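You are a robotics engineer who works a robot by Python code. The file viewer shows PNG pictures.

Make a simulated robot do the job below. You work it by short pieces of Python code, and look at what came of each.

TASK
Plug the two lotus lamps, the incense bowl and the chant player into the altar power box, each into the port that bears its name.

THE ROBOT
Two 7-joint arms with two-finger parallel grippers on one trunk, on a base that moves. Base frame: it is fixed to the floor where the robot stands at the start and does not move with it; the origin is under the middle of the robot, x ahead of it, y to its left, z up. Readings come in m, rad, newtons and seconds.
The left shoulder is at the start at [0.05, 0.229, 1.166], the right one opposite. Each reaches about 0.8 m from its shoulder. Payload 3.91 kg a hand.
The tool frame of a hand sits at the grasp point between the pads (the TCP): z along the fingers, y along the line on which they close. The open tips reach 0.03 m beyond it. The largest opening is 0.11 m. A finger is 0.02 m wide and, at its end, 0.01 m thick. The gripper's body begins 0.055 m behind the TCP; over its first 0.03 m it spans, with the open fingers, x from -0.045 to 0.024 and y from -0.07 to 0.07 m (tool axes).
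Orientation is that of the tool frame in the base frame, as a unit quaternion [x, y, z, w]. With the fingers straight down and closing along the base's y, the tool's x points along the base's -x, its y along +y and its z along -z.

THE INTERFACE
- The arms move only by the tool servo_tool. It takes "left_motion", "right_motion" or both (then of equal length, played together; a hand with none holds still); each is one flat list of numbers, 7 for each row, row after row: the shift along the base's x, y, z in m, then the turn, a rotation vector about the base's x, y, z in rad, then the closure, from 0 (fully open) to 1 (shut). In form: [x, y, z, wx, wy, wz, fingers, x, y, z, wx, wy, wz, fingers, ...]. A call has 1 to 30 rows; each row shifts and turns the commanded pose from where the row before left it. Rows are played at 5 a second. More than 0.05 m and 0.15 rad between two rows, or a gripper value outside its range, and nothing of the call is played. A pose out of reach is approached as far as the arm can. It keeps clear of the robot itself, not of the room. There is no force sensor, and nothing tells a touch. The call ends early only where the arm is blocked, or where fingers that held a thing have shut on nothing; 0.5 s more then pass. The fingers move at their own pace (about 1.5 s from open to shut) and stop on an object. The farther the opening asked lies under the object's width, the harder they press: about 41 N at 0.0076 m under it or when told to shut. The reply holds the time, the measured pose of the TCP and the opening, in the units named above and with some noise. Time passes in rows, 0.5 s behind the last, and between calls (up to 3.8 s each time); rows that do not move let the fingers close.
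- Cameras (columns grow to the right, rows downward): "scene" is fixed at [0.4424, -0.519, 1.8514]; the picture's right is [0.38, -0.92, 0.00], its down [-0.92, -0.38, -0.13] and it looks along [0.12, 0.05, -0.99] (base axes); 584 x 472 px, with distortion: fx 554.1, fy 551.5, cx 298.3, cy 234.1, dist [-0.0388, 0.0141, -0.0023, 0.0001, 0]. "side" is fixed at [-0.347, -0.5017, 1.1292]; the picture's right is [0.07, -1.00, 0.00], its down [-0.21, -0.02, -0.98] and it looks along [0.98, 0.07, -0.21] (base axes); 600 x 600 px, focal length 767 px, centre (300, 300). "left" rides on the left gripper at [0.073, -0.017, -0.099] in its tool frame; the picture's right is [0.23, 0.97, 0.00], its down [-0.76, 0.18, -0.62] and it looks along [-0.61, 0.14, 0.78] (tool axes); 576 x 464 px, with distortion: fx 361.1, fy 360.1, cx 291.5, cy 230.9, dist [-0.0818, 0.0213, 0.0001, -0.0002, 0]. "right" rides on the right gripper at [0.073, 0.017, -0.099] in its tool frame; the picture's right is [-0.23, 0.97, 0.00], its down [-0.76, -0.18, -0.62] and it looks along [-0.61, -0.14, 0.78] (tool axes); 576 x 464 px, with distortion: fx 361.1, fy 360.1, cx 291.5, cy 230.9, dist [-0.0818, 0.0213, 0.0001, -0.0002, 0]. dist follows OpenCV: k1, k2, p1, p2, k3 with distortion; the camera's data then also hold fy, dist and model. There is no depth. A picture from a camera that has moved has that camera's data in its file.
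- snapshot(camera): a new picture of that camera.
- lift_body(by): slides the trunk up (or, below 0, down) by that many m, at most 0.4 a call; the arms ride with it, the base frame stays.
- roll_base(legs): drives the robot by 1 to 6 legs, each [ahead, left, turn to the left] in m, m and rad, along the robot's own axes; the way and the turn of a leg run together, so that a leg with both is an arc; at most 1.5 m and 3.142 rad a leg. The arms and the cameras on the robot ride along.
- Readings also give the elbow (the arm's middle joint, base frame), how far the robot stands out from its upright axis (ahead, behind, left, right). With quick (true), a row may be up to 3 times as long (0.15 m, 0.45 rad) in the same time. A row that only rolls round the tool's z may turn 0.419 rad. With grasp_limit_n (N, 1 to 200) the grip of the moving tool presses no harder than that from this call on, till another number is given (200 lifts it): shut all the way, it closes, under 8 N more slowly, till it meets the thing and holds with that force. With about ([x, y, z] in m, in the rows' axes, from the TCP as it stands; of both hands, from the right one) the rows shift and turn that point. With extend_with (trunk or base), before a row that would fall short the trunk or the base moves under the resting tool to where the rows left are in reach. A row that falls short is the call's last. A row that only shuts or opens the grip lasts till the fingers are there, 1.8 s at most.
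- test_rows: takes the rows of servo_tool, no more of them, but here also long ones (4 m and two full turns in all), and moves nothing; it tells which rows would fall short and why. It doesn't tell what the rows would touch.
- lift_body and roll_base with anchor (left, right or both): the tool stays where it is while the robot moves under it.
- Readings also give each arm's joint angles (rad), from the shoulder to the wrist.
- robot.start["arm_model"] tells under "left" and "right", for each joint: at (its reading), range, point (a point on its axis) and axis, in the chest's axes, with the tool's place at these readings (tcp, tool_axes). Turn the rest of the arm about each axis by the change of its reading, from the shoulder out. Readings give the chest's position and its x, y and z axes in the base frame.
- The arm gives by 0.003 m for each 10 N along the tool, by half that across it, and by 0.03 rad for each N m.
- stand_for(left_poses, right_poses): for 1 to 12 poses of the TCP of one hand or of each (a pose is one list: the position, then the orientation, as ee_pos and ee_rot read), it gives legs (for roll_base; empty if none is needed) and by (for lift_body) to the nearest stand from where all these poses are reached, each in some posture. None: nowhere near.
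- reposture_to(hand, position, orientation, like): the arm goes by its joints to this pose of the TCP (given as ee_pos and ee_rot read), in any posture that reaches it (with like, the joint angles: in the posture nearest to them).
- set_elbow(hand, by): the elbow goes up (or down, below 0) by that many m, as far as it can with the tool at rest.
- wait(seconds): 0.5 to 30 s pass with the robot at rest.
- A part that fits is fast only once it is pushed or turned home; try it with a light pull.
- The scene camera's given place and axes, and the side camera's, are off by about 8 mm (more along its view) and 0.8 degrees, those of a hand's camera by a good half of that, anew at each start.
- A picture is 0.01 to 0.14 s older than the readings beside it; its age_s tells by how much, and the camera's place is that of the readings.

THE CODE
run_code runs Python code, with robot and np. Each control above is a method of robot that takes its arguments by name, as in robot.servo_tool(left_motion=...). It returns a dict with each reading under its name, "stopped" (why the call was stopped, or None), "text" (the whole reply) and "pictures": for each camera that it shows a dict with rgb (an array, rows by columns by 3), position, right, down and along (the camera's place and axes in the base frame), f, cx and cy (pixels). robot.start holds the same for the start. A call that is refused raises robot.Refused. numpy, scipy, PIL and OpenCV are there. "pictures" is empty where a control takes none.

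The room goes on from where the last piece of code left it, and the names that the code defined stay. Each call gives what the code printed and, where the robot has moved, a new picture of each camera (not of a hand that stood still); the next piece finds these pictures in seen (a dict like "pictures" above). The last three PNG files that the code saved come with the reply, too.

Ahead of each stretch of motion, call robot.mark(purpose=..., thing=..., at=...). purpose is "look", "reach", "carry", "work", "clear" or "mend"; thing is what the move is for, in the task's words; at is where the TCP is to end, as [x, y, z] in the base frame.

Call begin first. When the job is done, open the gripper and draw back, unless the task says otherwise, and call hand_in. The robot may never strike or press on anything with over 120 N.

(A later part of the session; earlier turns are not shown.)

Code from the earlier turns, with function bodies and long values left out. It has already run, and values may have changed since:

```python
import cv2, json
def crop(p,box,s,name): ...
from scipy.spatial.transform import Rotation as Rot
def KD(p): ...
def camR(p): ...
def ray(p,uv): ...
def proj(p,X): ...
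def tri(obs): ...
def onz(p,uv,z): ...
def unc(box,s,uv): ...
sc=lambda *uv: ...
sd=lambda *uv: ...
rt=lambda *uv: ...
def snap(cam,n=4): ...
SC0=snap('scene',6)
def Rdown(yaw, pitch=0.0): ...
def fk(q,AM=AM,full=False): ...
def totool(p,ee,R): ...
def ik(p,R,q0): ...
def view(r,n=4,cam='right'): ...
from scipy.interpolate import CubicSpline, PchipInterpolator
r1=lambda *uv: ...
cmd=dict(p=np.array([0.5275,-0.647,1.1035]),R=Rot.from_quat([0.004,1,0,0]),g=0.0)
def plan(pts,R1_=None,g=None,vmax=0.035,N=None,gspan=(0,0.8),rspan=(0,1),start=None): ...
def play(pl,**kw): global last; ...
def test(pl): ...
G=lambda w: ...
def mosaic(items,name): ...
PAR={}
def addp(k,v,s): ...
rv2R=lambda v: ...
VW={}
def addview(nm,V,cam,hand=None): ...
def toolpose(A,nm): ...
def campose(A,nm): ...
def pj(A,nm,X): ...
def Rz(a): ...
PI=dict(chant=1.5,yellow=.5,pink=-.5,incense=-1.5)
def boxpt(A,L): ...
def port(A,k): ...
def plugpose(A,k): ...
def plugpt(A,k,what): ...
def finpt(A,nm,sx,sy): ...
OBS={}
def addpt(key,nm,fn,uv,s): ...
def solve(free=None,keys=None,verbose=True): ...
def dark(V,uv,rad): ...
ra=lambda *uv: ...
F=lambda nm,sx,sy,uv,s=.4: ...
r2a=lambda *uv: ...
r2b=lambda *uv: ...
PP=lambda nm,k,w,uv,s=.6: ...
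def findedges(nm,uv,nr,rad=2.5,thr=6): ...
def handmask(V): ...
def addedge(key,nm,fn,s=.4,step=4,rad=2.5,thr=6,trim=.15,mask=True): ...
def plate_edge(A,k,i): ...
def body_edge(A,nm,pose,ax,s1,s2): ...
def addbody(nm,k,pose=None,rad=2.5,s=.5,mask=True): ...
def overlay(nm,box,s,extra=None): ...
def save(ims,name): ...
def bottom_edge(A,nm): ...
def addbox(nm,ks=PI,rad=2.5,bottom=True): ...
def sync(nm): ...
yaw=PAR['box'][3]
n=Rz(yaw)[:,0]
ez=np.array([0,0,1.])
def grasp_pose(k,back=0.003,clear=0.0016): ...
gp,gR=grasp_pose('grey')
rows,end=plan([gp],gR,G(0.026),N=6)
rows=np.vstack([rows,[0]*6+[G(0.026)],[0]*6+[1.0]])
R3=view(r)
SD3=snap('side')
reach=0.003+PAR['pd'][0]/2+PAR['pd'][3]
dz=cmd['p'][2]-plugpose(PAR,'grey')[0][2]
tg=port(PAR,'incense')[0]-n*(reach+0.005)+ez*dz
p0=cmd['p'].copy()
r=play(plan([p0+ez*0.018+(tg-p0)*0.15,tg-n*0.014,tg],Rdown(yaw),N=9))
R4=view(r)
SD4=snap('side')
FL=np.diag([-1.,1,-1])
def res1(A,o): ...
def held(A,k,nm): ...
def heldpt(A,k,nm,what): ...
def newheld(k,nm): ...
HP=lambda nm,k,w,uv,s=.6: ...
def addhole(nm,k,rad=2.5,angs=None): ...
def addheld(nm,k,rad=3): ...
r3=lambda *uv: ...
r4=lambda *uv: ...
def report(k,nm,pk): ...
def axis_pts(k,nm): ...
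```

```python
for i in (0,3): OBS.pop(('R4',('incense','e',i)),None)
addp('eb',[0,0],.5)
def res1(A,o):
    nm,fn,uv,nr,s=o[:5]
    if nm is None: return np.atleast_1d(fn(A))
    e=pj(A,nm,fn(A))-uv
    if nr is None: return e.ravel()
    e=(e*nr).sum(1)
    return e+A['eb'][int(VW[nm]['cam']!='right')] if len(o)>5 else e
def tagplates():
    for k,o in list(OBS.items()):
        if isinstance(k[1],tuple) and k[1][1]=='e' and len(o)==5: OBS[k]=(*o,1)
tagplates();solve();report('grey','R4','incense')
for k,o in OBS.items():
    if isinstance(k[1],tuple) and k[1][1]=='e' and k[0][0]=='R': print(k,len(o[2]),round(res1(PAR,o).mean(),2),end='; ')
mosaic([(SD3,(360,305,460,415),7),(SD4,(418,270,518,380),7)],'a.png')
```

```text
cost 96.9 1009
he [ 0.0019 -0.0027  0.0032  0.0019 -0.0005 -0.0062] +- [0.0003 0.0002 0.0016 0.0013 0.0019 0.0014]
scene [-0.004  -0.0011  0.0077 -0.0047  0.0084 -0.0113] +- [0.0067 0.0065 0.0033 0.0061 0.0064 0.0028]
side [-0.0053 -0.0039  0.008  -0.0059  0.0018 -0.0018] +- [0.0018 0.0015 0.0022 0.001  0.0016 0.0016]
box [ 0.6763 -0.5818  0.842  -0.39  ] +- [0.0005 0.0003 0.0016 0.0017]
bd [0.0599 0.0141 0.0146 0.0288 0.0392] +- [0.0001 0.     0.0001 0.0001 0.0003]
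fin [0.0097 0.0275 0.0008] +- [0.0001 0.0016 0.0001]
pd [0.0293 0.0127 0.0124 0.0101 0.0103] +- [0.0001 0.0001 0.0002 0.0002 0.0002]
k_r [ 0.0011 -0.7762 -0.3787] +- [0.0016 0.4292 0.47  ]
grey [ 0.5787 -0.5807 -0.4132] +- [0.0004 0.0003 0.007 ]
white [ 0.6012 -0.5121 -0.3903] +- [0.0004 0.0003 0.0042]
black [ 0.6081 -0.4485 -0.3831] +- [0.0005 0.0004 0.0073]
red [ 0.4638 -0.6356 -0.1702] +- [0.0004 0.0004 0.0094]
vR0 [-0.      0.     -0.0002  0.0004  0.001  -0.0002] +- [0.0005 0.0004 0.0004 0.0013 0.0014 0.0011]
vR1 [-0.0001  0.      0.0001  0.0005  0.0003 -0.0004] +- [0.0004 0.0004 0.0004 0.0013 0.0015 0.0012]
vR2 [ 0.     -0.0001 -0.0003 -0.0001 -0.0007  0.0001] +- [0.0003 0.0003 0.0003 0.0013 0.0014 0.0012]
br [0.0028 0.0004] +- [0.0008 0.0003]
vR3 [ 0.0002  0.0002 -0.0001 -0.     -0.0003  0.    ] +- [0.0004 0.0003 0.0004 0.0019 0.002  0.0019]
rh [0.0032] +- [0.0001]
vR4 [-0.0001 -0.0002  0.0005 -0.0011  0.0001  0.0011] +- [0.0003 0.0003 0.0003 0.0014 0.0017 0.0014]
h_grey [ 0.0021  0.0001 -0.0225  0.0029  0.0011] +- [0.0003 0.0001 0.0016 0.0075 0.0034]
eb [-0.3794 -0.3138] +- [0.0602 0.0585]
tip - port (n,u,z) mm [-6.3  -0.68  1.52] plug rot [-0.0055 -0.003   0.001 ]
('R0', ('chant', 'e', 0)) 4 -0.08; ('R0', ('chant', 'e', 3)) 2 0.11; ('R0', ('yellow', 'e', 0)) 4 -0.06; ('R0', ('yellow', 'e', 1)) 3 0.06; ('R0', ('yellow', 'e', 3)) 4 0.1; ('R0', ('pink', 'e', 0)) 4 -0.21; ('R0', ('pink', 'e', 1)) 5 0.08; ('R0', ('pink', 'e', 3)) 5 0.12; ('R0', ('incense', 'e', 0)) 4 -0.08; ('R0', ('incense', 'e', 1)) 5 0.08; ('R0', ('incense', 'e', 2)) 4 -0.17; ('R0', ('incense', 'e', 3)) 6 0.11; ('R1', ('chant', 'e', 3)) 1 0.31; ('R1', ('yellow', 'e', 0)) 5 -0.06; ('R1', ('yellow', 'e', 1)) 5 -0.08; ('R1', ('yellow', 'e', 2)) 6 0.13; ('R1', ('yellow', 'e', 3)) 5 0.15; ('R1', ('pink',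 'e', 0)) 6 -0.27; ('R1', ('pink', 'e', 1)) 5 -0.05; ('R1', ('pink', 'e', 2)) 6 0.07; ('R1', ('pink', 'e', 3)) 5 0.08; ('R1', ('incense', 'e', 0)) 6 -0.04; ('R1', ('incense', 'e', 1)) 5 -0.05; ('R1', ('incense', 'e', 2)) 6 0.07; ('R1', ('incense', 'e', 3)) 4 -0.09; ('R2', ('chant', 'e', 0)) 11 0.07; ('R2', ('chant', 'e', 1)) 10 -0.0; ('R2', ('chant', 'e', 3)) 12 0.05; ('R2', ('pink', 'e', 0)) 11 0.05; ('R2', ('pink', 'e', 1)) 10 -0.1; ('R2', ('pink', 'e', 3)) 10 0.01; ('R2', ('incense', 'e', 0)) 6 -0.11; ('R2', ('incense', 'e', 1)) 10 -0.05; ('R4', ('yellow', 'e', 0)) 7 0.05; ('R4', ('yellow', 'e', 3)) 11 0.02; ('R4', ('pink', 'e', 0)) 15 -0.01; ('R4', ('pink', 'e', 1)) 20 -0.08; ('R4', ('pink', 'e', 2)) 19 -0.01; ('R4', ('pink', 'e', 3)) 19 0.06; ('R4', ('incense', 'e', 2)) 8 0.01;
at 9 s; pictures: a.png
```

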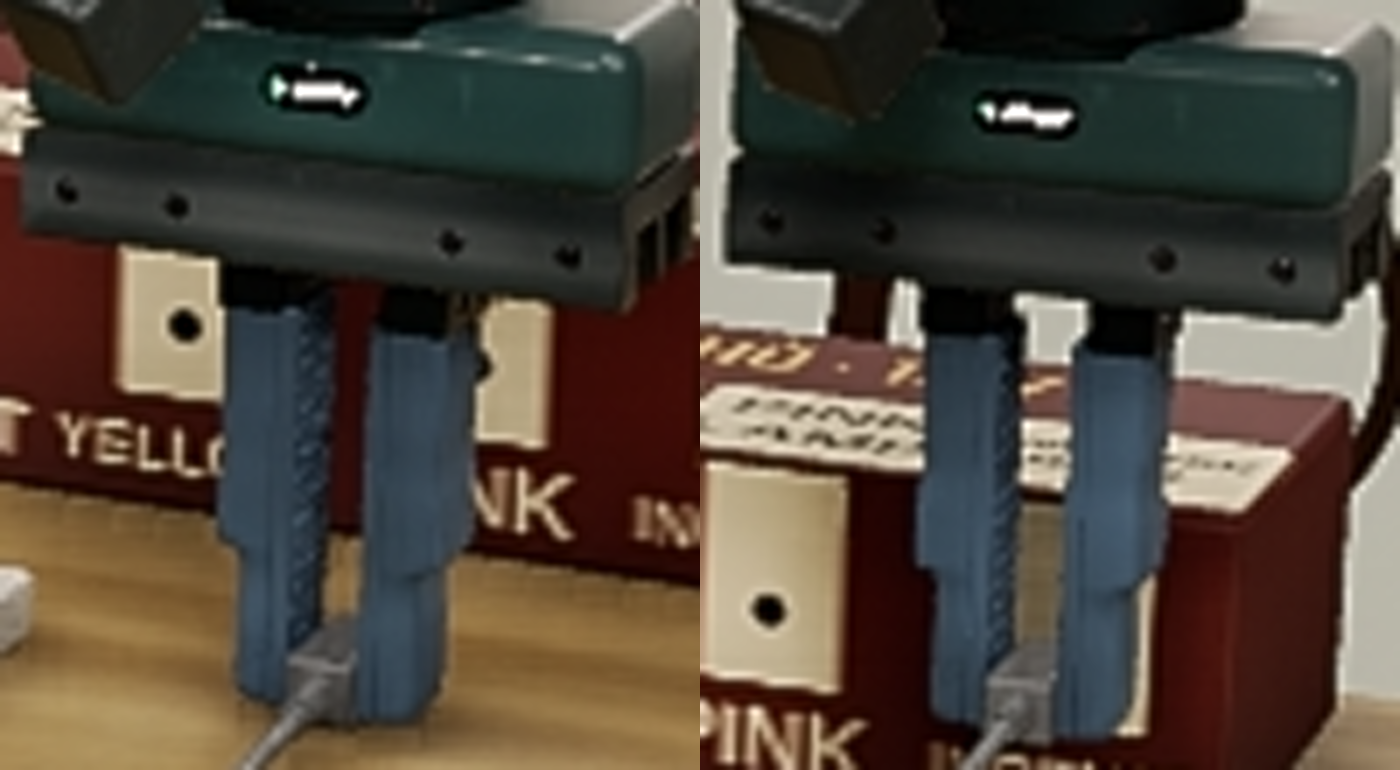

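```python
addp('scr',[0.022,0.028,0.051,-0.063,0],np.array([.003,.003,.003,.004,.001]))
def screw(A,nm,i):
    p,R=toolpose(A,nm);x,y1,y2,z,y0=A['scr'];return p+R@np.array([x,y0+[y2,y1,-y1,-y2][i],z])
for nm,bx,uvs in (('SD3',(360,305),[(67,190),(177,205),(451,242),(568,257)]),('SD4',(418,270),[(71,220),(182,230),(463,259),(583,270)])):
    for i,uv in enumerate(uvs): addpt(('s',i),nm,lambda A,nm=nm,i=i:screw(A,nm,i),dark(VW[nm]['V'],unc(bx,7,uv),3),.25)
solve(['scr'],[k for k in OBS if k[1][0]=='s'])
def addscrews(nm):
    for i in range(4):
        uv0=pj(PAR,nm,screw(PAR,nm,i))[0];uv=dark(VW[nm]['V'],uv0,3)
        if np.linalg.norm(uv-uv0)<2: addpt(('s',i),nm,lambda A,i=i:screw(A,nm,i),uv,.25)
addscrews('SD2');solve(verbose=False);e,a=report('grey','R4','incense')
for k,o in OBS.items():
    if k[0] in('SD2','SD3','SD4'): print(k,np.round(res1(PAR,o),2))
print(PAR['bd'],PAR['pd'],PAR['box'],PAR['h_grey'],toolpose(PAR,'R3')[0],toolpose(PAR,'R4')[0])
```

```text
cost 5.2 21
scr [ 0.0218  0.0252  0.0458 -0.0665  0.0005] +- [0.0015 0.0002 0.0002 0.0004 0.0005]
tip - port (n,u,z) mm [-6.28 -0.68  1.49] plug rot [-0.0053 -0.0032  0.001 ]
('SD2', ('f', 1, -1)) [-0.47 -0.1 ]
('SD2', ('f', 1, 1)) [-0.04  0.21]
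('SD4', ('grey', 'boot')) [-0.22  1.55]
('SD3', ('s', 0)) [ 0.09 -0.34]
('SD3', ('s', 1)) [-0.    0.16]
('SD3', ('s', 2)) [ 0.03 -0.02]
('SD3', ('s', 3)) [-0.2   0.09]
('SD4', ('s', 0)) [-0.24  0.02]
('SD4', ('s', 1)) [0.11 0.25]
('SD4', ('s', 2)) [ 0.15 -0.04]
('SD4', ('s', 3)) [-0.02 -0.21]
('SD2', ('s', 0)) [-0.12  0.06]
('SD2', ('s', 1)) [0.05 0.08]
('SD2', ('s', 2)) [ 0.08 -0.17]
('SD2', ('s', 3)) [0.02 0.03]
[0.0599 0.0141 0.0146 0.0288 0.0392] [0.0293 0.0127 0.0124 0.0101 0.0103] [ 0.6763 -0.5818  0.8415 -0.39  ] [ 0.0021  0.0001 -0.023   0.0027  0.0012] [ 0.5773 -0.5784  0.8316] [ 0.6111 -0.6528  0.866 ]
at 9 s; pictures: none, as the robot has not moved
```

```python
OBS.pop(('SD4',('grey','boot')))
yaw=PAR['box'][3];n=Rz(yaw)[:,0];u=Rz(yaw)[:,1];B=Rz(yaw)
def steps(ds,g=None,rot=None):
    g=cmd['g'] if g is None else g
    rows=np.array([[*(B@np.array(d,float)),0,0,0,g] for d in ds]);R=cmd['R']
    if rot is not None: rows[0,3:6]=rot;R=Rot.from_rotvec(rot)*R
    return rows,dict(p=cmd['p']+rows[:,:3].sum(0),R=R,g=g)
sync('R4')
d=-e[0]+0.001
pl=steps([[d*.25,-e[1],-e[2]],[d*.3,0,0],[d*.25,0,0],[d*.2,0,0]])
robot.mark(purpose="work",thing="incense bowl's plug",at=(pl[1]['p']+n*0.009).tolist())
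r=play(pl)
def measure(nm,k,pk,r,free=()):
    V=view(r);Sd=snap('side',3);sn='SD'+nm[1:];addview(nm,V,'right');addview(sn,Sd,'side',nm)
    others=[q for q in PI if q!=pk]
    for it,rad in enumerate((6,3,2)):
        addbox(nm,others,rad=rad);addedge((pk,'e',2),nm,lambda A:plate_edge(A,pk,2),rad=rad,thr=15);tagplates()
        if it:
            for q in others: addhole(nm,q,2)
            addscrews(sn)
        solve(['v'+nm,*free],[q for q in OBS if q[0] in(nm,sn)],verbose=False)
    ee=np.concatenate([res1(PAR,o) for q,o in OBS.items() if q[0]==nm]);p,R=toolpose(PAR,nm)
    print('n',len(ee),'rms',round(ee.std(),2),'v',PAR['v'+nm],'tcp-cmd mm',np.round(B.T@(p-cmd['p'])*1e3,2))
    return report(k,nm,pk)
e,a=measure('R5','grey','incense',r)
save([overlay('R5',(260,120,576,330),3),overlay('R5',(280,220,340,275),10)],'a.png')
```

```text
t 10.4 stopped None ee [0.617, -0.6552, 0.8653] err n,u,z mm [-0.9 -0.6  0.8] rot [-0.0034  0.0015 -0.0002] open 0.0115 q [0.625, 1.267, -0.782, 1.723, -1.843, 1.48, -2.396] chest [0.2117, -0.2171, 1.1668]
n 128 rms 0.15 v [ 0.0004 -0.0003  0.0005 -0.0001 -0.0004  0.0002] tcp-cmd mm [-0.02  0.07  0.84]
tip - port (n,u,z) mm [1.01 0.02 0.88] plug rot [-0.0064 -0.0047  0.0003]
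at 10 s; pictures: scene, right, side, a.png
```

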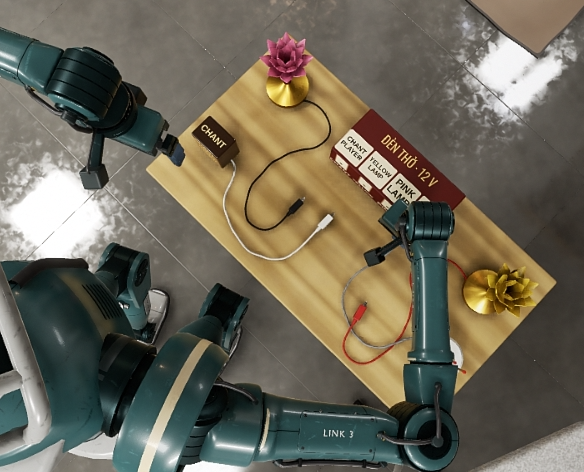

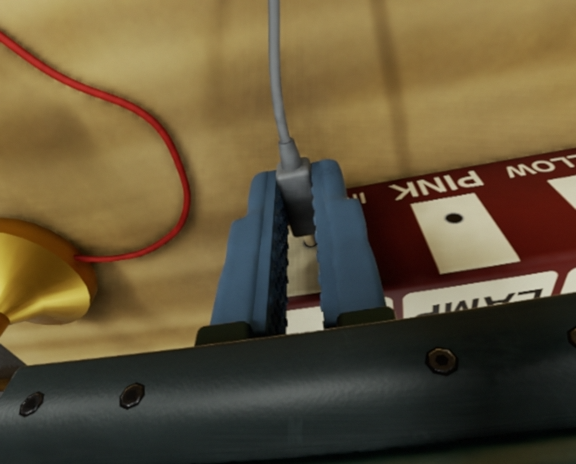

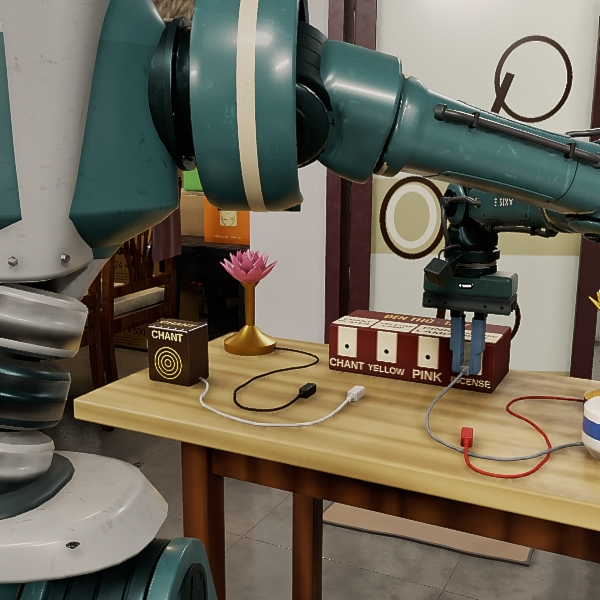

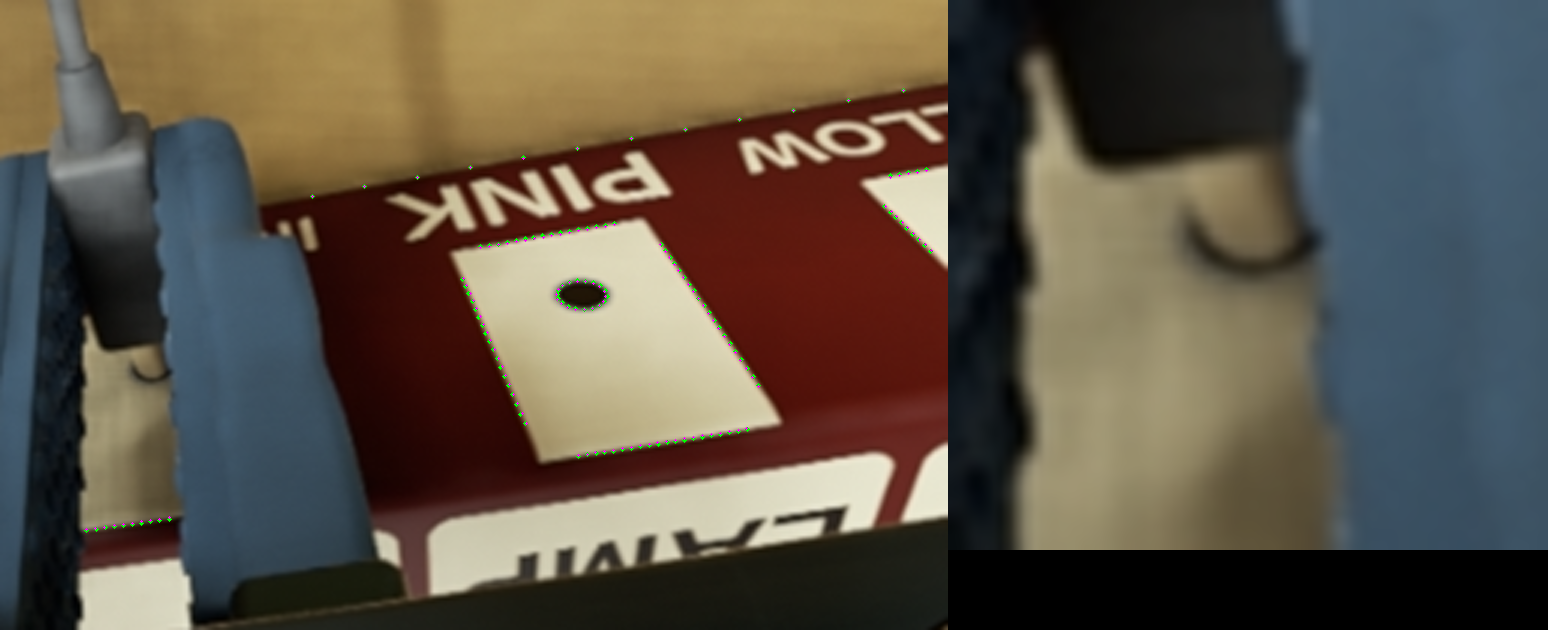

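```python
r=play(steps([[.002,0,-.0003],[.0025,0,0],[.0025,0,0],[.002,0,0],[.0012,0,0],[.0008,0,0]]))
e,a=measure('R6','grey','incense',r)
save([overlay('R6',(260,120,576,330),3),overlay('R6',(280,220,340,275),10)],'a.png')
mosaic([(VW[k]['V'],(260,125,340,265),6) for k in('R5','R6')],'b.png')
```

```text
t 11.9 stopped None ee [0.625, -0.6585, 0.865] err n,u,z mm [-3.2 -0.7  0.8] rot [0.006  0.0078 0.0017] open 0.0115 q [0.644, 1.243, -0.782, 1.679, -1.843, 1.496, -2.426] chest [0.2115, -0.2163, 1.1664]
n 119 rms 0.19 v [-0.0003  0.0003  0.0004  0.0002 -0.0012 -0.0003] tcp-cmd mm [-3.17 -0.    1.15]
tip - port (n,u,z) mm [8.68 0.12 0.67] plug rot [-0.0021  0.0032  0.0029]
at 12 s; pictures: scene, right, side, a.png, b.png
```

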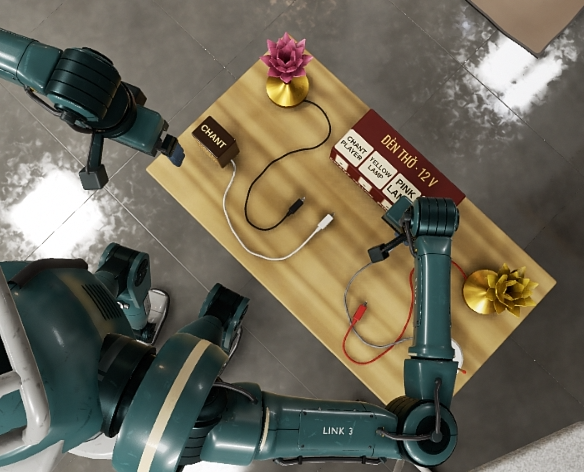

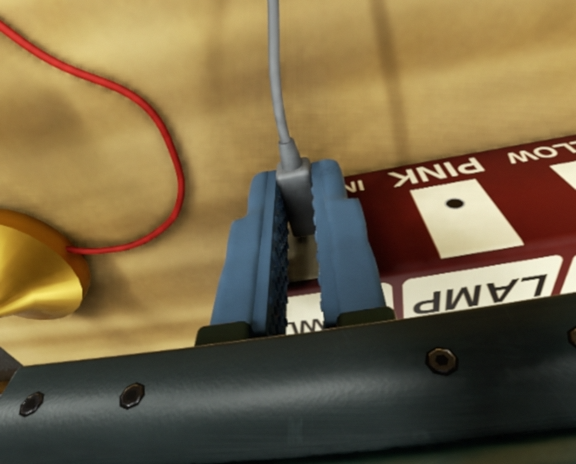

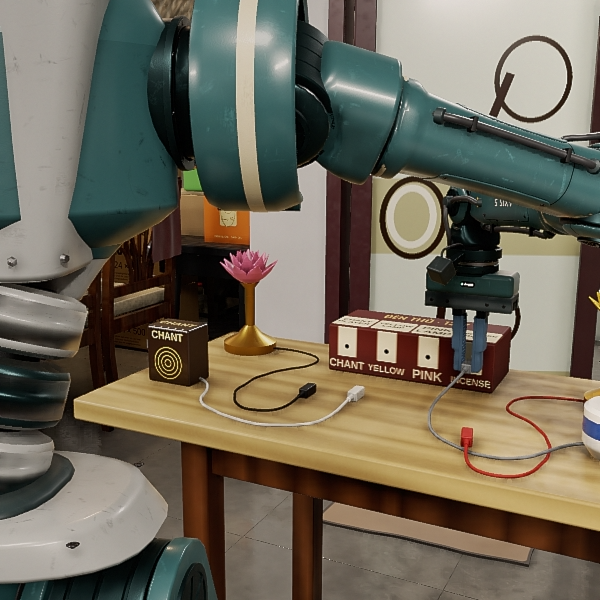

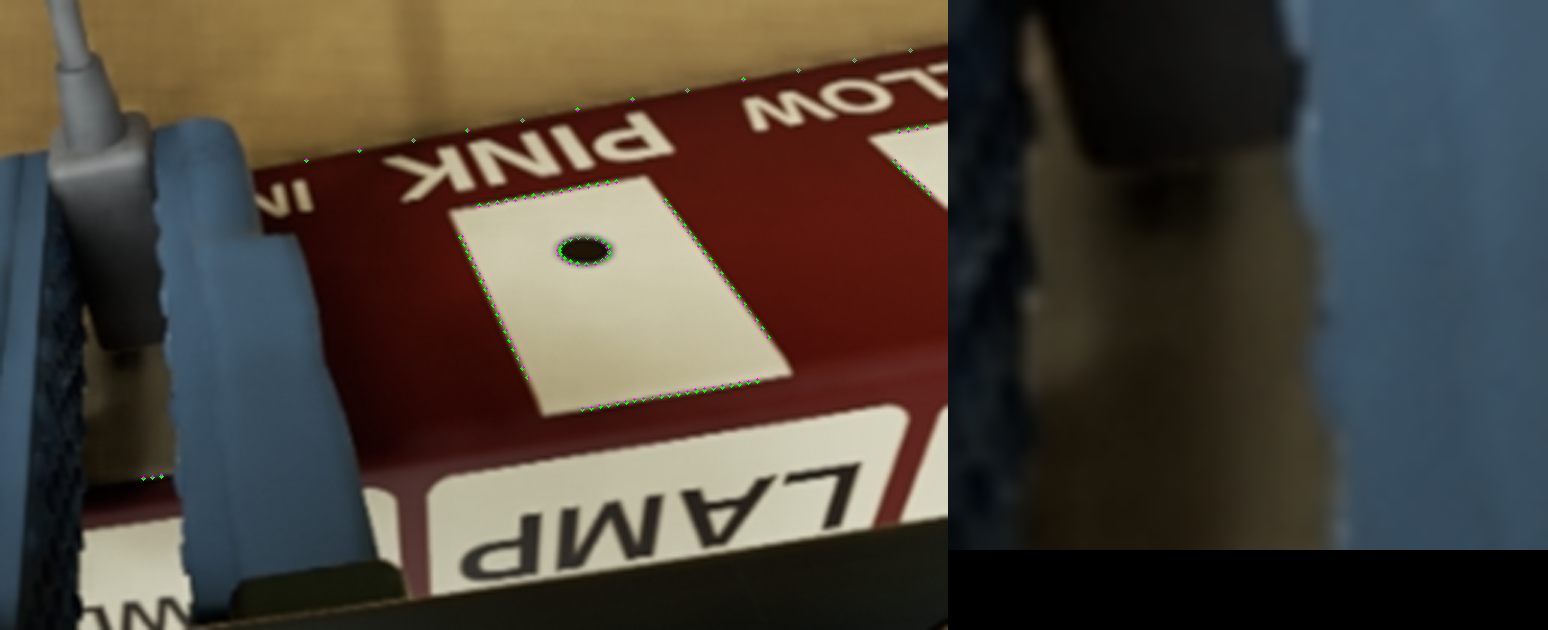

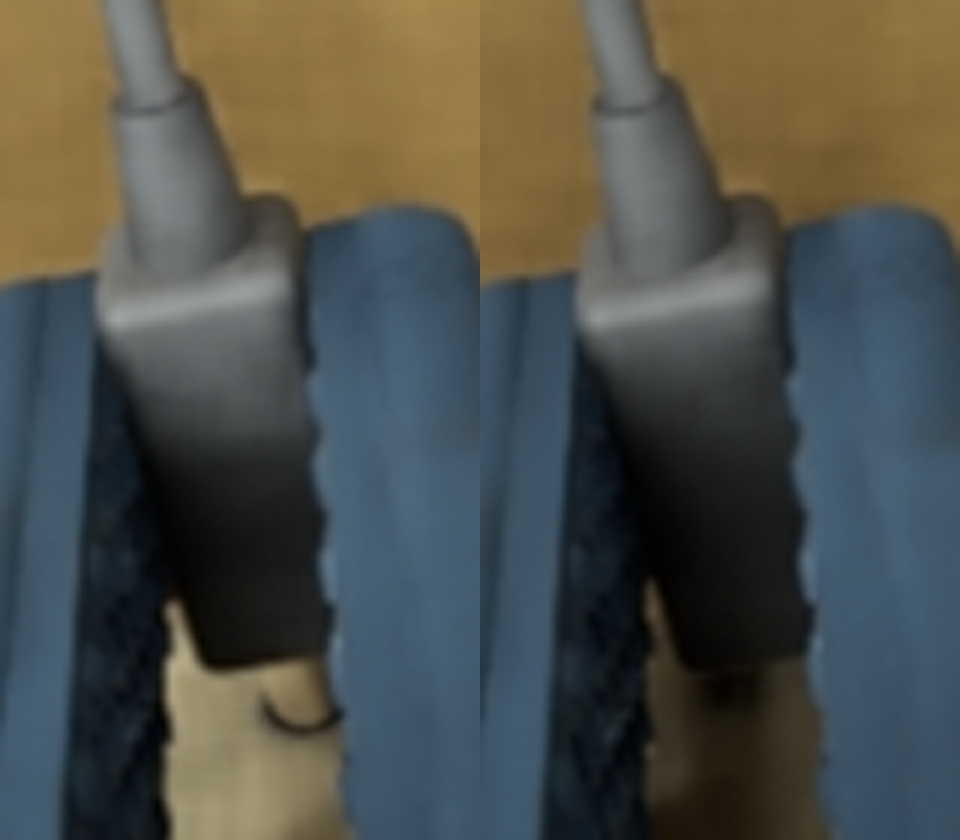

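```python
def boxshift(Sd):
    return {k:np.round(dark(Sd,OBS[('SD0',k)][2][0],5)-OBS[('SD0',k)][2][0],2) for k in('chant','yellow','pink')}
print(boxshift(VW['SD6']['V']))
r=play(steps([[.001,0,0],[.001,0,0]]))
e,a=measure('R7','grey','incense',r);print(boxshift(VW['SD7']['V']))
mosaic([(VW[k]['V'],(260,125,340,305),5) for k in('R6','R7')],'b.png')
```

```text
{'chant': array([ 0.01, -0.02]), 'yellow': array([ 0.01, -0.02]), 'pink': array([ 0.01, -0.  ])}
t 12.5 stopped None ee [0.626, -0.6584, 0.8653] err n,u,z mm [-4.4 -0.2  1.1] rot [ 0.0064  0.0097 -0.0002] open 0.0115 q [0.648, 1.237, -0.782, 1.672, -1.845, 1.501, -2.429] chest [0.2113, -0.2163, 1.1664]
n 120 rms 0.19 v [ 0.0005 -0.0001  0.0005 -0.0004 -0.0018  0.0004] tcp-cmd mm [-4.25  0.03  1.21]
tip - port (n,u,z) mm [9.58 0.12 0.71] plug rot [-0.0028  0.0043  0.002 ]
{'chant': array([ 0.01, -0.02]), 'yellow': array([ 0.01, -0.02]), 'pink': array([ 0.01, -0.  ])}
at 13 s; pictures: scene, side, b.png
```

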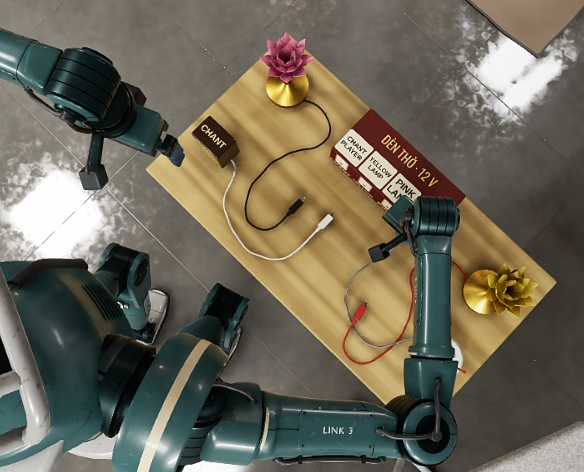

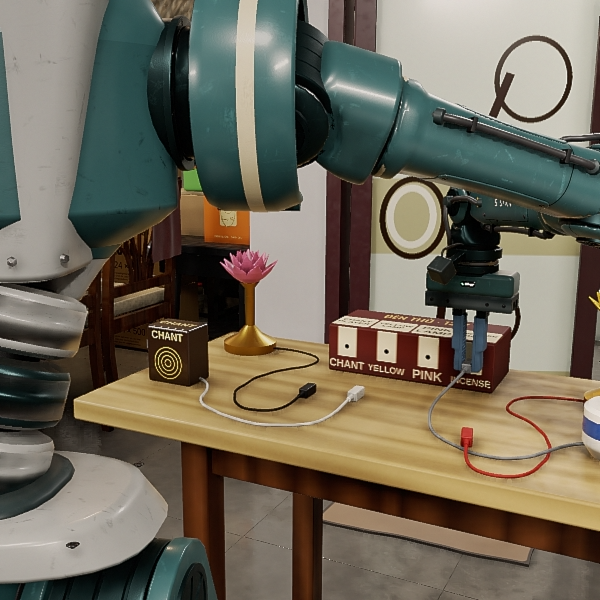

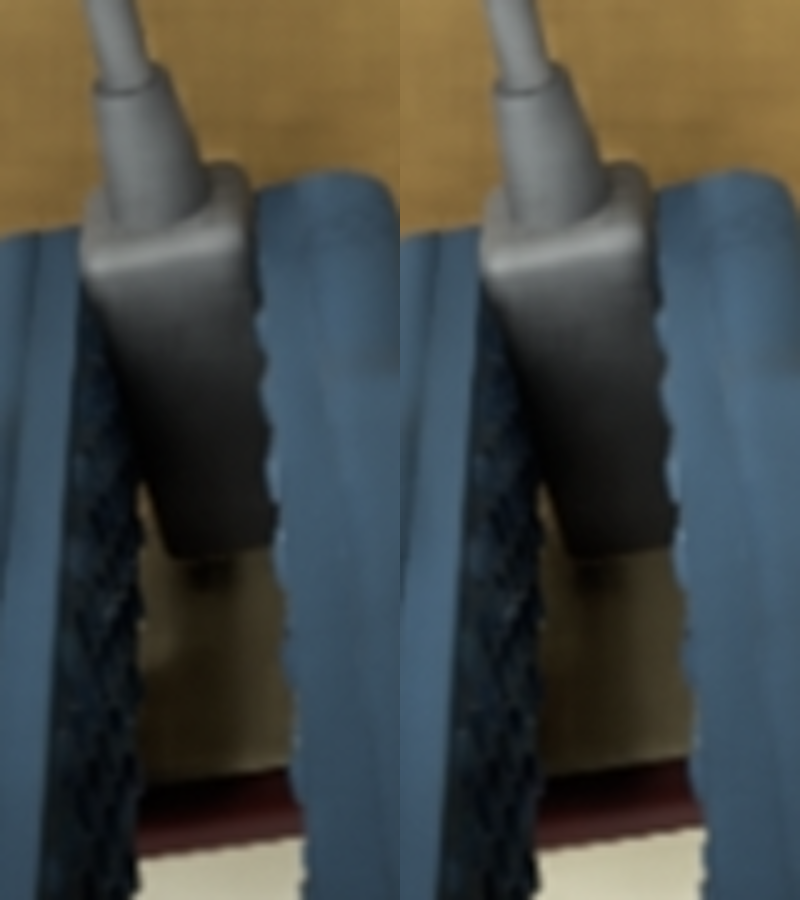

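```python
r=play(steps([[.0008,0,0],[.0007,0,0]]))
e,a=measure('R8','grey','incense',r);print(boxshift(VW['SD8']['V']))
def slip(a,b,box=(279,138,310,182)):
    x0,y0,x1,y1=box;g=lambda k:VW[k]['V']['f32'][...,2].astype(np.float32)
    W=np.array([[1,0,x0],[0,1,y0]],np.float32)
    c,W=cv2.findTransformECC(g(a)[y0:y1,x0:x1].copy(),g(b),W,cv2.MOTION_TRANSLATION,(3,100,1e-6),None,1)
    return np.round(W[:,2]-[x0,y0],2),round(c,3)
for k in('R5','R6','R7','R8'): print(k,slip('R4',k),dark(VW[k]['V'],pj(PAR,k,port(PAR,'pink'))[0],13))
```

```text
t 13.1 stopped None ee [0.626, -0.6584, 0.8653] err n,u,z mm [-5.9 -0.2  1.1] rot [ 0.0064  0.0097 -0.0002] open 0.0115 q [0.651, 1.234, -0.782, 1.669, -1.845, 1.504, -2.431] chest [0.211, -0.2162, 1.1663]
n 120 rms 0.19 v [ 0.     -0.0002  0.0011 -0.0007 -0.0008  0.001 ] tcp-cmd mm [-5.56  0.11  1.13]
tip - port (n,u,z) mm [9.7  0.18 0.56] plug rot [-0.0038  0.0069  0.0023]
{'chant': array([ 0.01, -0.02]), 'yellow': array([ 0.01, -0.02]), 'pink': array([ 0.01, -0.  ])}
R5 (array([-0.06, -0.02]), 0.996) [453.5044 217.8562]
R6 (array([-0.1 , -0.23]), 0.988) [454.3764 203.0801]
R7 (array([-0.15, -0.3 ]), 0.986) [454.5004 201.1328]
R8 (array([-0.15, -0.32]), 0.986) [454.5565 201.1991]
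at 13 s; pictures: scene, side
```

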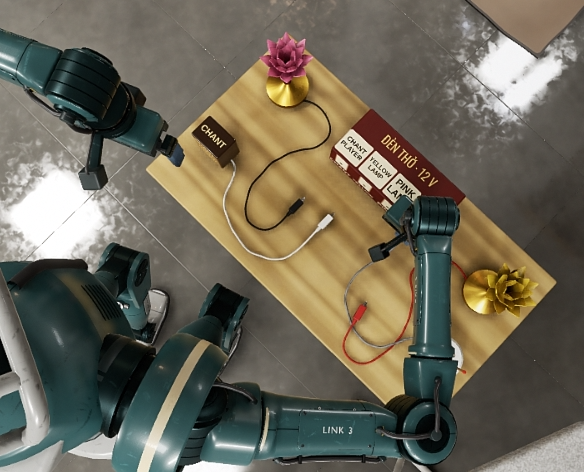

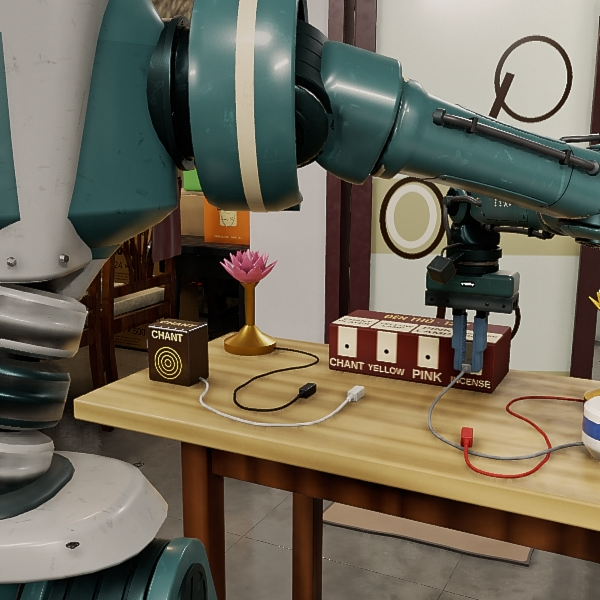

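```python
robot.mark(purpose="work",thing="incense bowl's plug",at=(cmd['p']-n*0.0065).tolist())
r=play(steps([[-.003,0,0.0004],[-.0022,0,0],[-.0013,0,0]]))
e,a=measure('R9','grey','incense',r)
for k in('R8','R9'): print(k,slip('R4',k),dark(VW[k]['V'],pj(PAR,k,port(PAR,'pink'))[0],13))
```

```text
t 13.9 stopped None ee [0.6258, -0.6582, 0.8651] err n,u,z mm [ 0.4 -0.1  0.5] rot [ 0.0029  0.0023 -0.0022] open 0.0115 q [0.642, 1.244, -0.78, 1.686, -1.848, 1.492, -2.417] chest [0.2119, -0.2175, 1.1649]
n 120 rms 0.19 v [-0.0002 -0.0006  0.0003 -0.0007 -0.0011  0.0005] tcp-cmd mm [0.61 0.17 0.63]
tip - port (n,u,z) mm [9.59 0.15 0.71] plug rot [-0.0048 -0.0024 -0.0005]
R8 (array([-0.15, -0.32]), 0.986) [454.5565 201.1991]
R9 (array([-0.11, -0.36]), 0.984) [454.5596 201.0793]
at 14 s; pictures: scene, side
```

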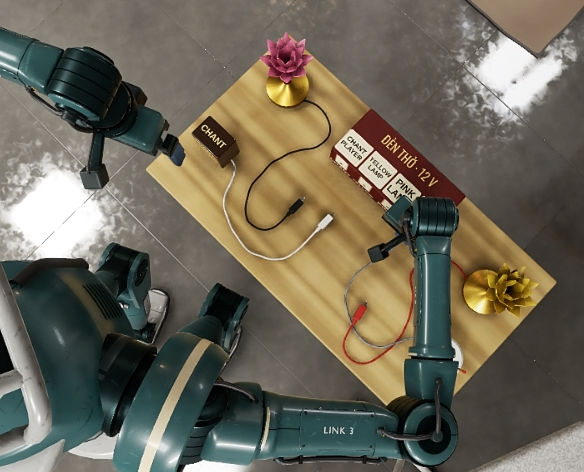

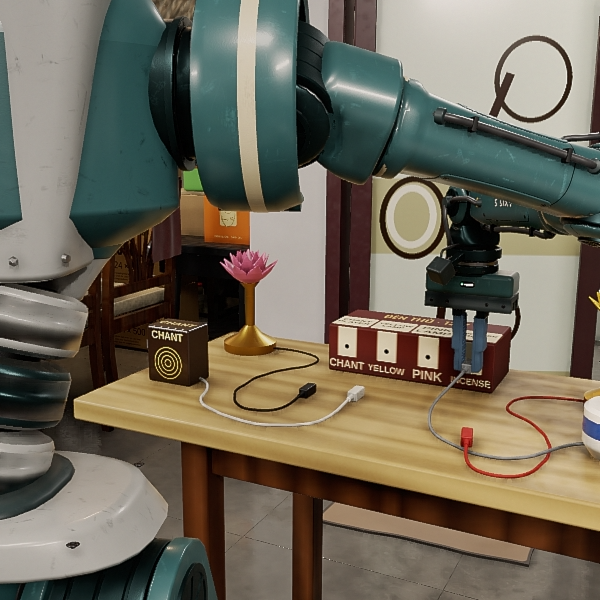

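```python
def calcam(nm):
    V=dict(VW[nm]['V']);o,R=campose(PAR,nm);V['position']=o;V['right'],V['down'],V['along']=R.T
    k=PAR['k_r'] if VW[nm]['cam']=='right' else (0,-.5,-.5)
    V['cx']+=k[1];V['cy']+=k[2];V['fy']=V.get('fy',V['f'])*(1+k[0]);V['f']*=1+k[0];return V
ZT=PAR['box'][2]-PAR['bd'][4];O=np.r_[PAR['box'][:2],ZT]
loc=lambda X:(np.array(X)-O)@B; wld=lambda L:np.array(L,float)@B.T+O
def topview(V,cam,z=0.003,s=1600):
    uu,nn=np.meshgrid(0.36-np.arange(int(.72*s))/s,0.12-np.arange(int(.40*s))/s)
    uv=proj(cam,wld(np.c_[nn.ravel(),uu.ravel(),np.full(nn.size,z)])).reshape(*nn.shape,2).astype(np.float32)
    im=cv2.remap(V['rgb'],uv[...,0],uv[...,1],cv2.INTER_CUBIC)
    for a in np.arange(-.35,.36,.05):
        for b in np.arange(-.25,.11,.05): cv2.circle(im,(int((.36-a)*s),int((.12-b)*s)),2,(0,0,255),-1)
        cv2.putText(im,'%.2f'%a,(int((.36-a)*s)-15,12),0,.4,(255,255,255))
    for b in np.arange(-.25,.11,.05): cv2.putText(im,'%.2f'%b,(0,int((.12-b)*s)-4),0,.4,(255,255,255))
    return im
SCc=calcam('SC0');SDc=calcam('SD0');SC9=snap('scene',3)
save([topview(SC0,SCc)],'a.png');save([topview(SC9,SCc)],'b.png')
# grey cable in 3D now
scp=np.array([(362,266),(354,279),(348,290),(345.3,300),(345.5,312),(348,323),(353,334),(362,343),(374,348),(386,346)])
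sdp=np.array([(462,374),(452,384),(442,397),(433,410),(429,422),(431,432),(440,442),(455,451),(475,458),(500,461),(525,458)])
dn=lambda a,N=200:CubicSpline(np.arange(len(a)),a)(np.linspace(0,len(a)-1,N))
D=dn(sdp)
for q in scp:
    zs=np.linspace(-.005,.045,101);X=np.array([onz(SCc,q,ZT+z) for z in zs]);d=np.linalg.norm(proj(SDc,X)[:,None]-D,axis=2).min(1);i=d.argmin();print(loc(X[i]),round(d[i],1))
for k in('white','black','red'): print(k,loc(plugpose(PAR,k)[0]))
```

```text
[-0.1093 -0.074   0.009 ] 0.2
[-0.1384 -0.0799  0.0155] 0.0
[-0.1596 -0.0871 -0.005 ] 0.1
[-0.1795 -0.0942  0.036 ] 0.1
[-0.1933 -0.1124 -0.002 ] 0.1
[-0.205  -0.1302 -0.002 ] 0.5
[-0.2134 -0.1511 -0.001 ] 0.3
[-0.2138 -0.1747  0.001 ] 0.0
[-0.205  -0.1967  0.0045] 0.4
[-0.1865 -0.2107  0.0025] 13.5
white [-0.0959  0.0359  0.0062]
black [-0.1137  0.0974  0.0062]
red [-0.1761 -0.1306  0.0062]
at 14 s; pictures: a.png, b.png
```

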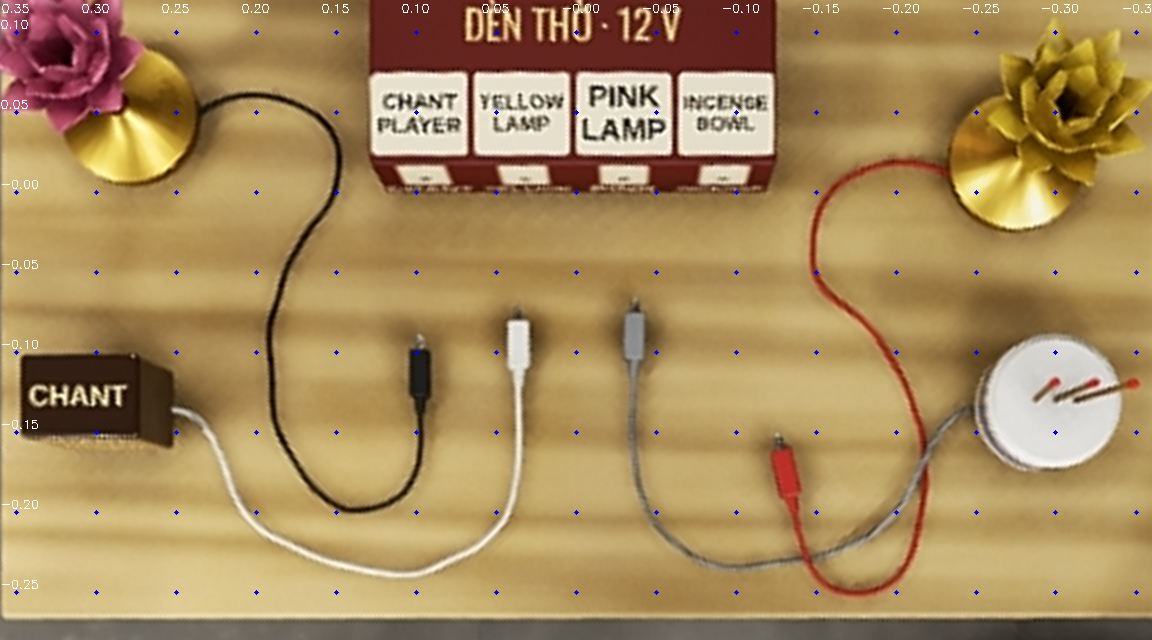

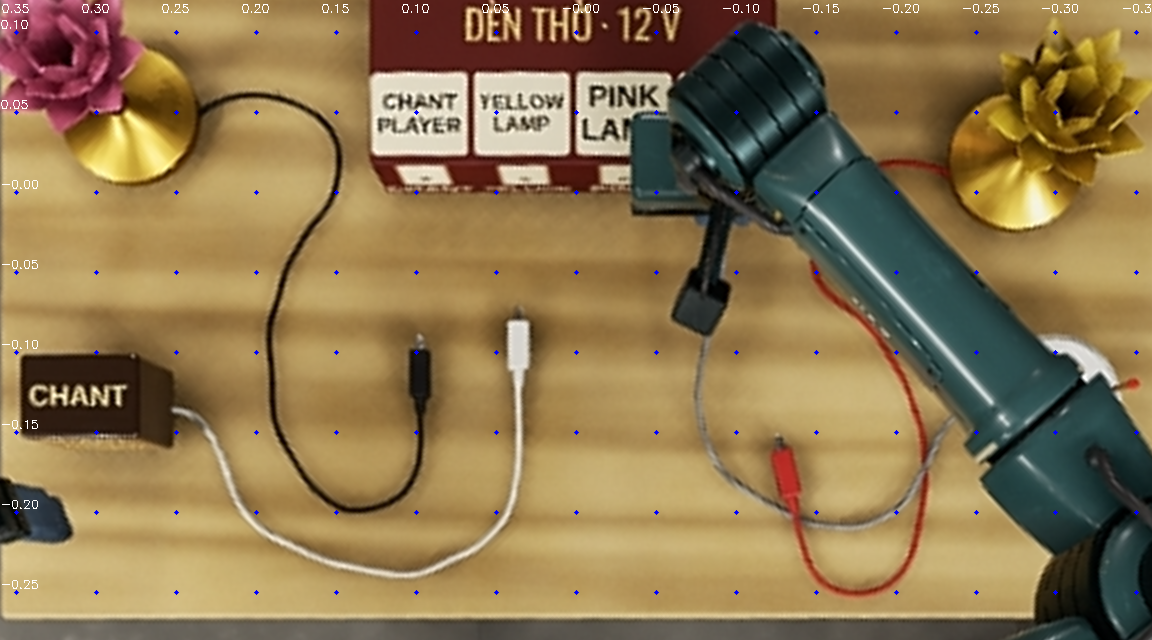

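```python
def release(thing,w=0.028):
    robot.mark(purpose="clear",thing=thing,at=cmd['p'].tolist())
    return play((np.array([[0]*6+[G(w)]]),dict(p=cmd['p'].copy(),R=cmd['R'],g=G(w))))
release("incense bowl's plug")
gp,gR=grasp_pose('white',clear=0.0022);p0=cmd['p'].copy()
robot.mark(purpose="reach",thing="chant player's plug",at=gp.tolist())
pl=plan([p0+ez*0.018-n*0.005,p0+ez*0.03-n*0.03+u*0.03,gp+ez*0.03,gp],gR,N=14)
r=play(pl)
R10=view(r);SD10=snap('side')
mosaic([(R10,(200,90,400,330),3),(SD10,(320,330,510,430),5)],'a.png')
```

```text
t 14.4 stopped None ee [0.6241, -0.6581, 0.8653] err n,u,z mm [-1.2 -0.6  0.7] rot [ 0.0025  0.0003 -0.0022] open 0.0276 q [0.641, 1.244, -0.782, 1.689, -1.85, 1.491, -2.412] chest [0.2119, -0.2173, 1.1649]
t 17.7 stopped None ee [0.5978, -0.5117, 0.8323] err n,u,z mm [-0.3 -0.9 -0.2] rot [ 0.0023  0.0016 -0.0023] open 0.0276 q [0.623, 1.035, -0.895, 1.963, -2.039, 1.562, -1.988] chest [0.212, -0.2173, 1.165]
at 18 s; pictures: scene, right, side, a.png
```

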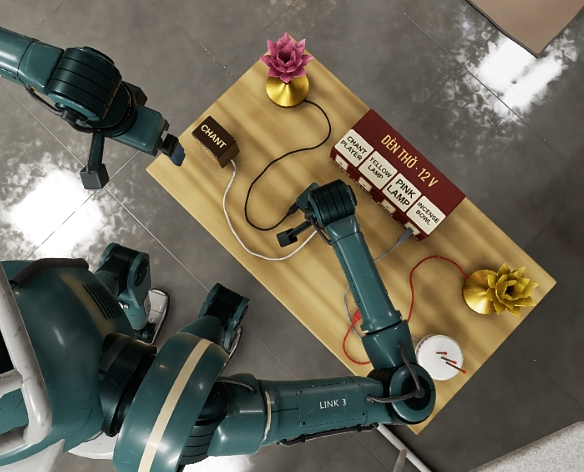

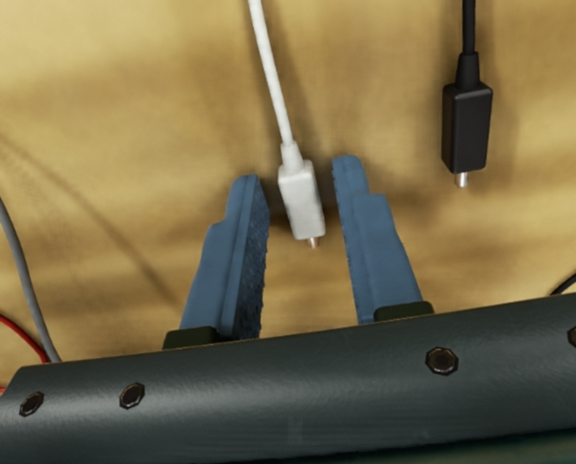

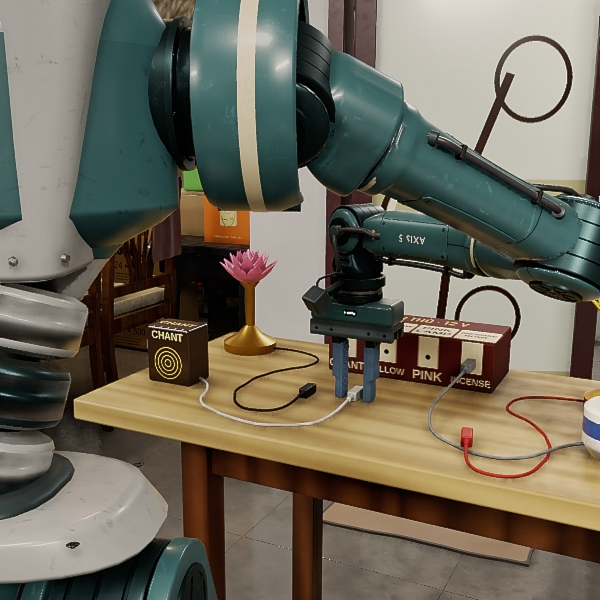

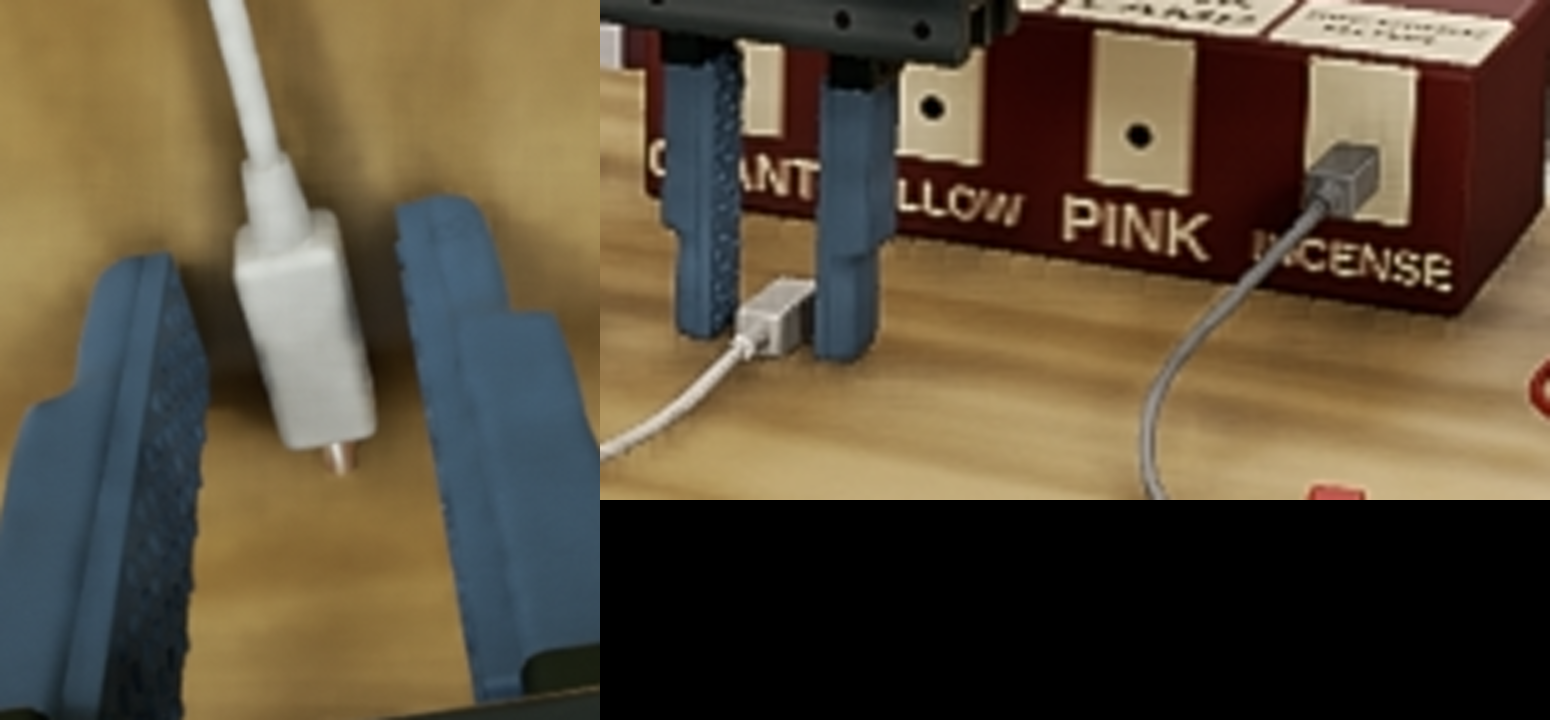

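```python
def shut(): return play((np.array([[0]*6+[1.0]]),dict(p=cmd['p'].copy(),R=cmd['R'],g=1.0)))
r=shut();R11=view(r);SD11=snap('side',3)
addview('R10',R10,'right');addview('SD10',SD10,'side','R10');addview('R11',R11,'right');addview('SD11',SD11,'side','R11')
newheld('white','R11')
for it in range(3):
    rad=(6,3,3)[it]
    addbody('R10','white',rad=rad);addbody('R10','black',rad=rad);addbody('R11','black',rad=rad);addscrews('SD10');addscrews('SD11');addheld('R11','white',rad=rad)
    solve(['vR10','vR11','h_white'],[k for k in OBS if k[0] in('R10','R11','SD10','SD11','c')],verbose=it==2)
save([overlay('R10',(260,50,510,270),3),overlay('R11',(260,50,510,270),3)],'a.png')
mosaic([(R11,(260,125,340,265),7),(R3,(260,125,340,265),7)],'b.png')
```

```text
t 18.2 stopped None ee [0.5978, -0.5117, 0.8322] err n,u,z mm [-0.3 -0.9 -0.3] rot [ 0.0023  0.0016 -0.0023] open 0.0121 q [0.621, 1.035, -0.895, 1.963, -2.039, 1.562, -1.988] chest [0.212, -0.2174, 1.165]
cost 40.6 181
vR10 [-0.0001  0.0001  0.0001 -0.0004 -0.0012 -0.0004] +- [0.0001 0.     0.0001 0.0011 0.0017 0.0012]
vR11 [-0.0002  0.0001  0.0002 -0.0005 -0.0011 -0.0002] +- [0.0002 0.0001 0.0002 0.0013 0.0018 0.0017]
h_white [ 0.0037 -0.     -0.0233 -0.0005 -0.0002] +- [0.0002 0.0002 0.0002 0.0088 0.004 ]
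at 18 s; pictures: scene, right, side, a.png, b.png
```

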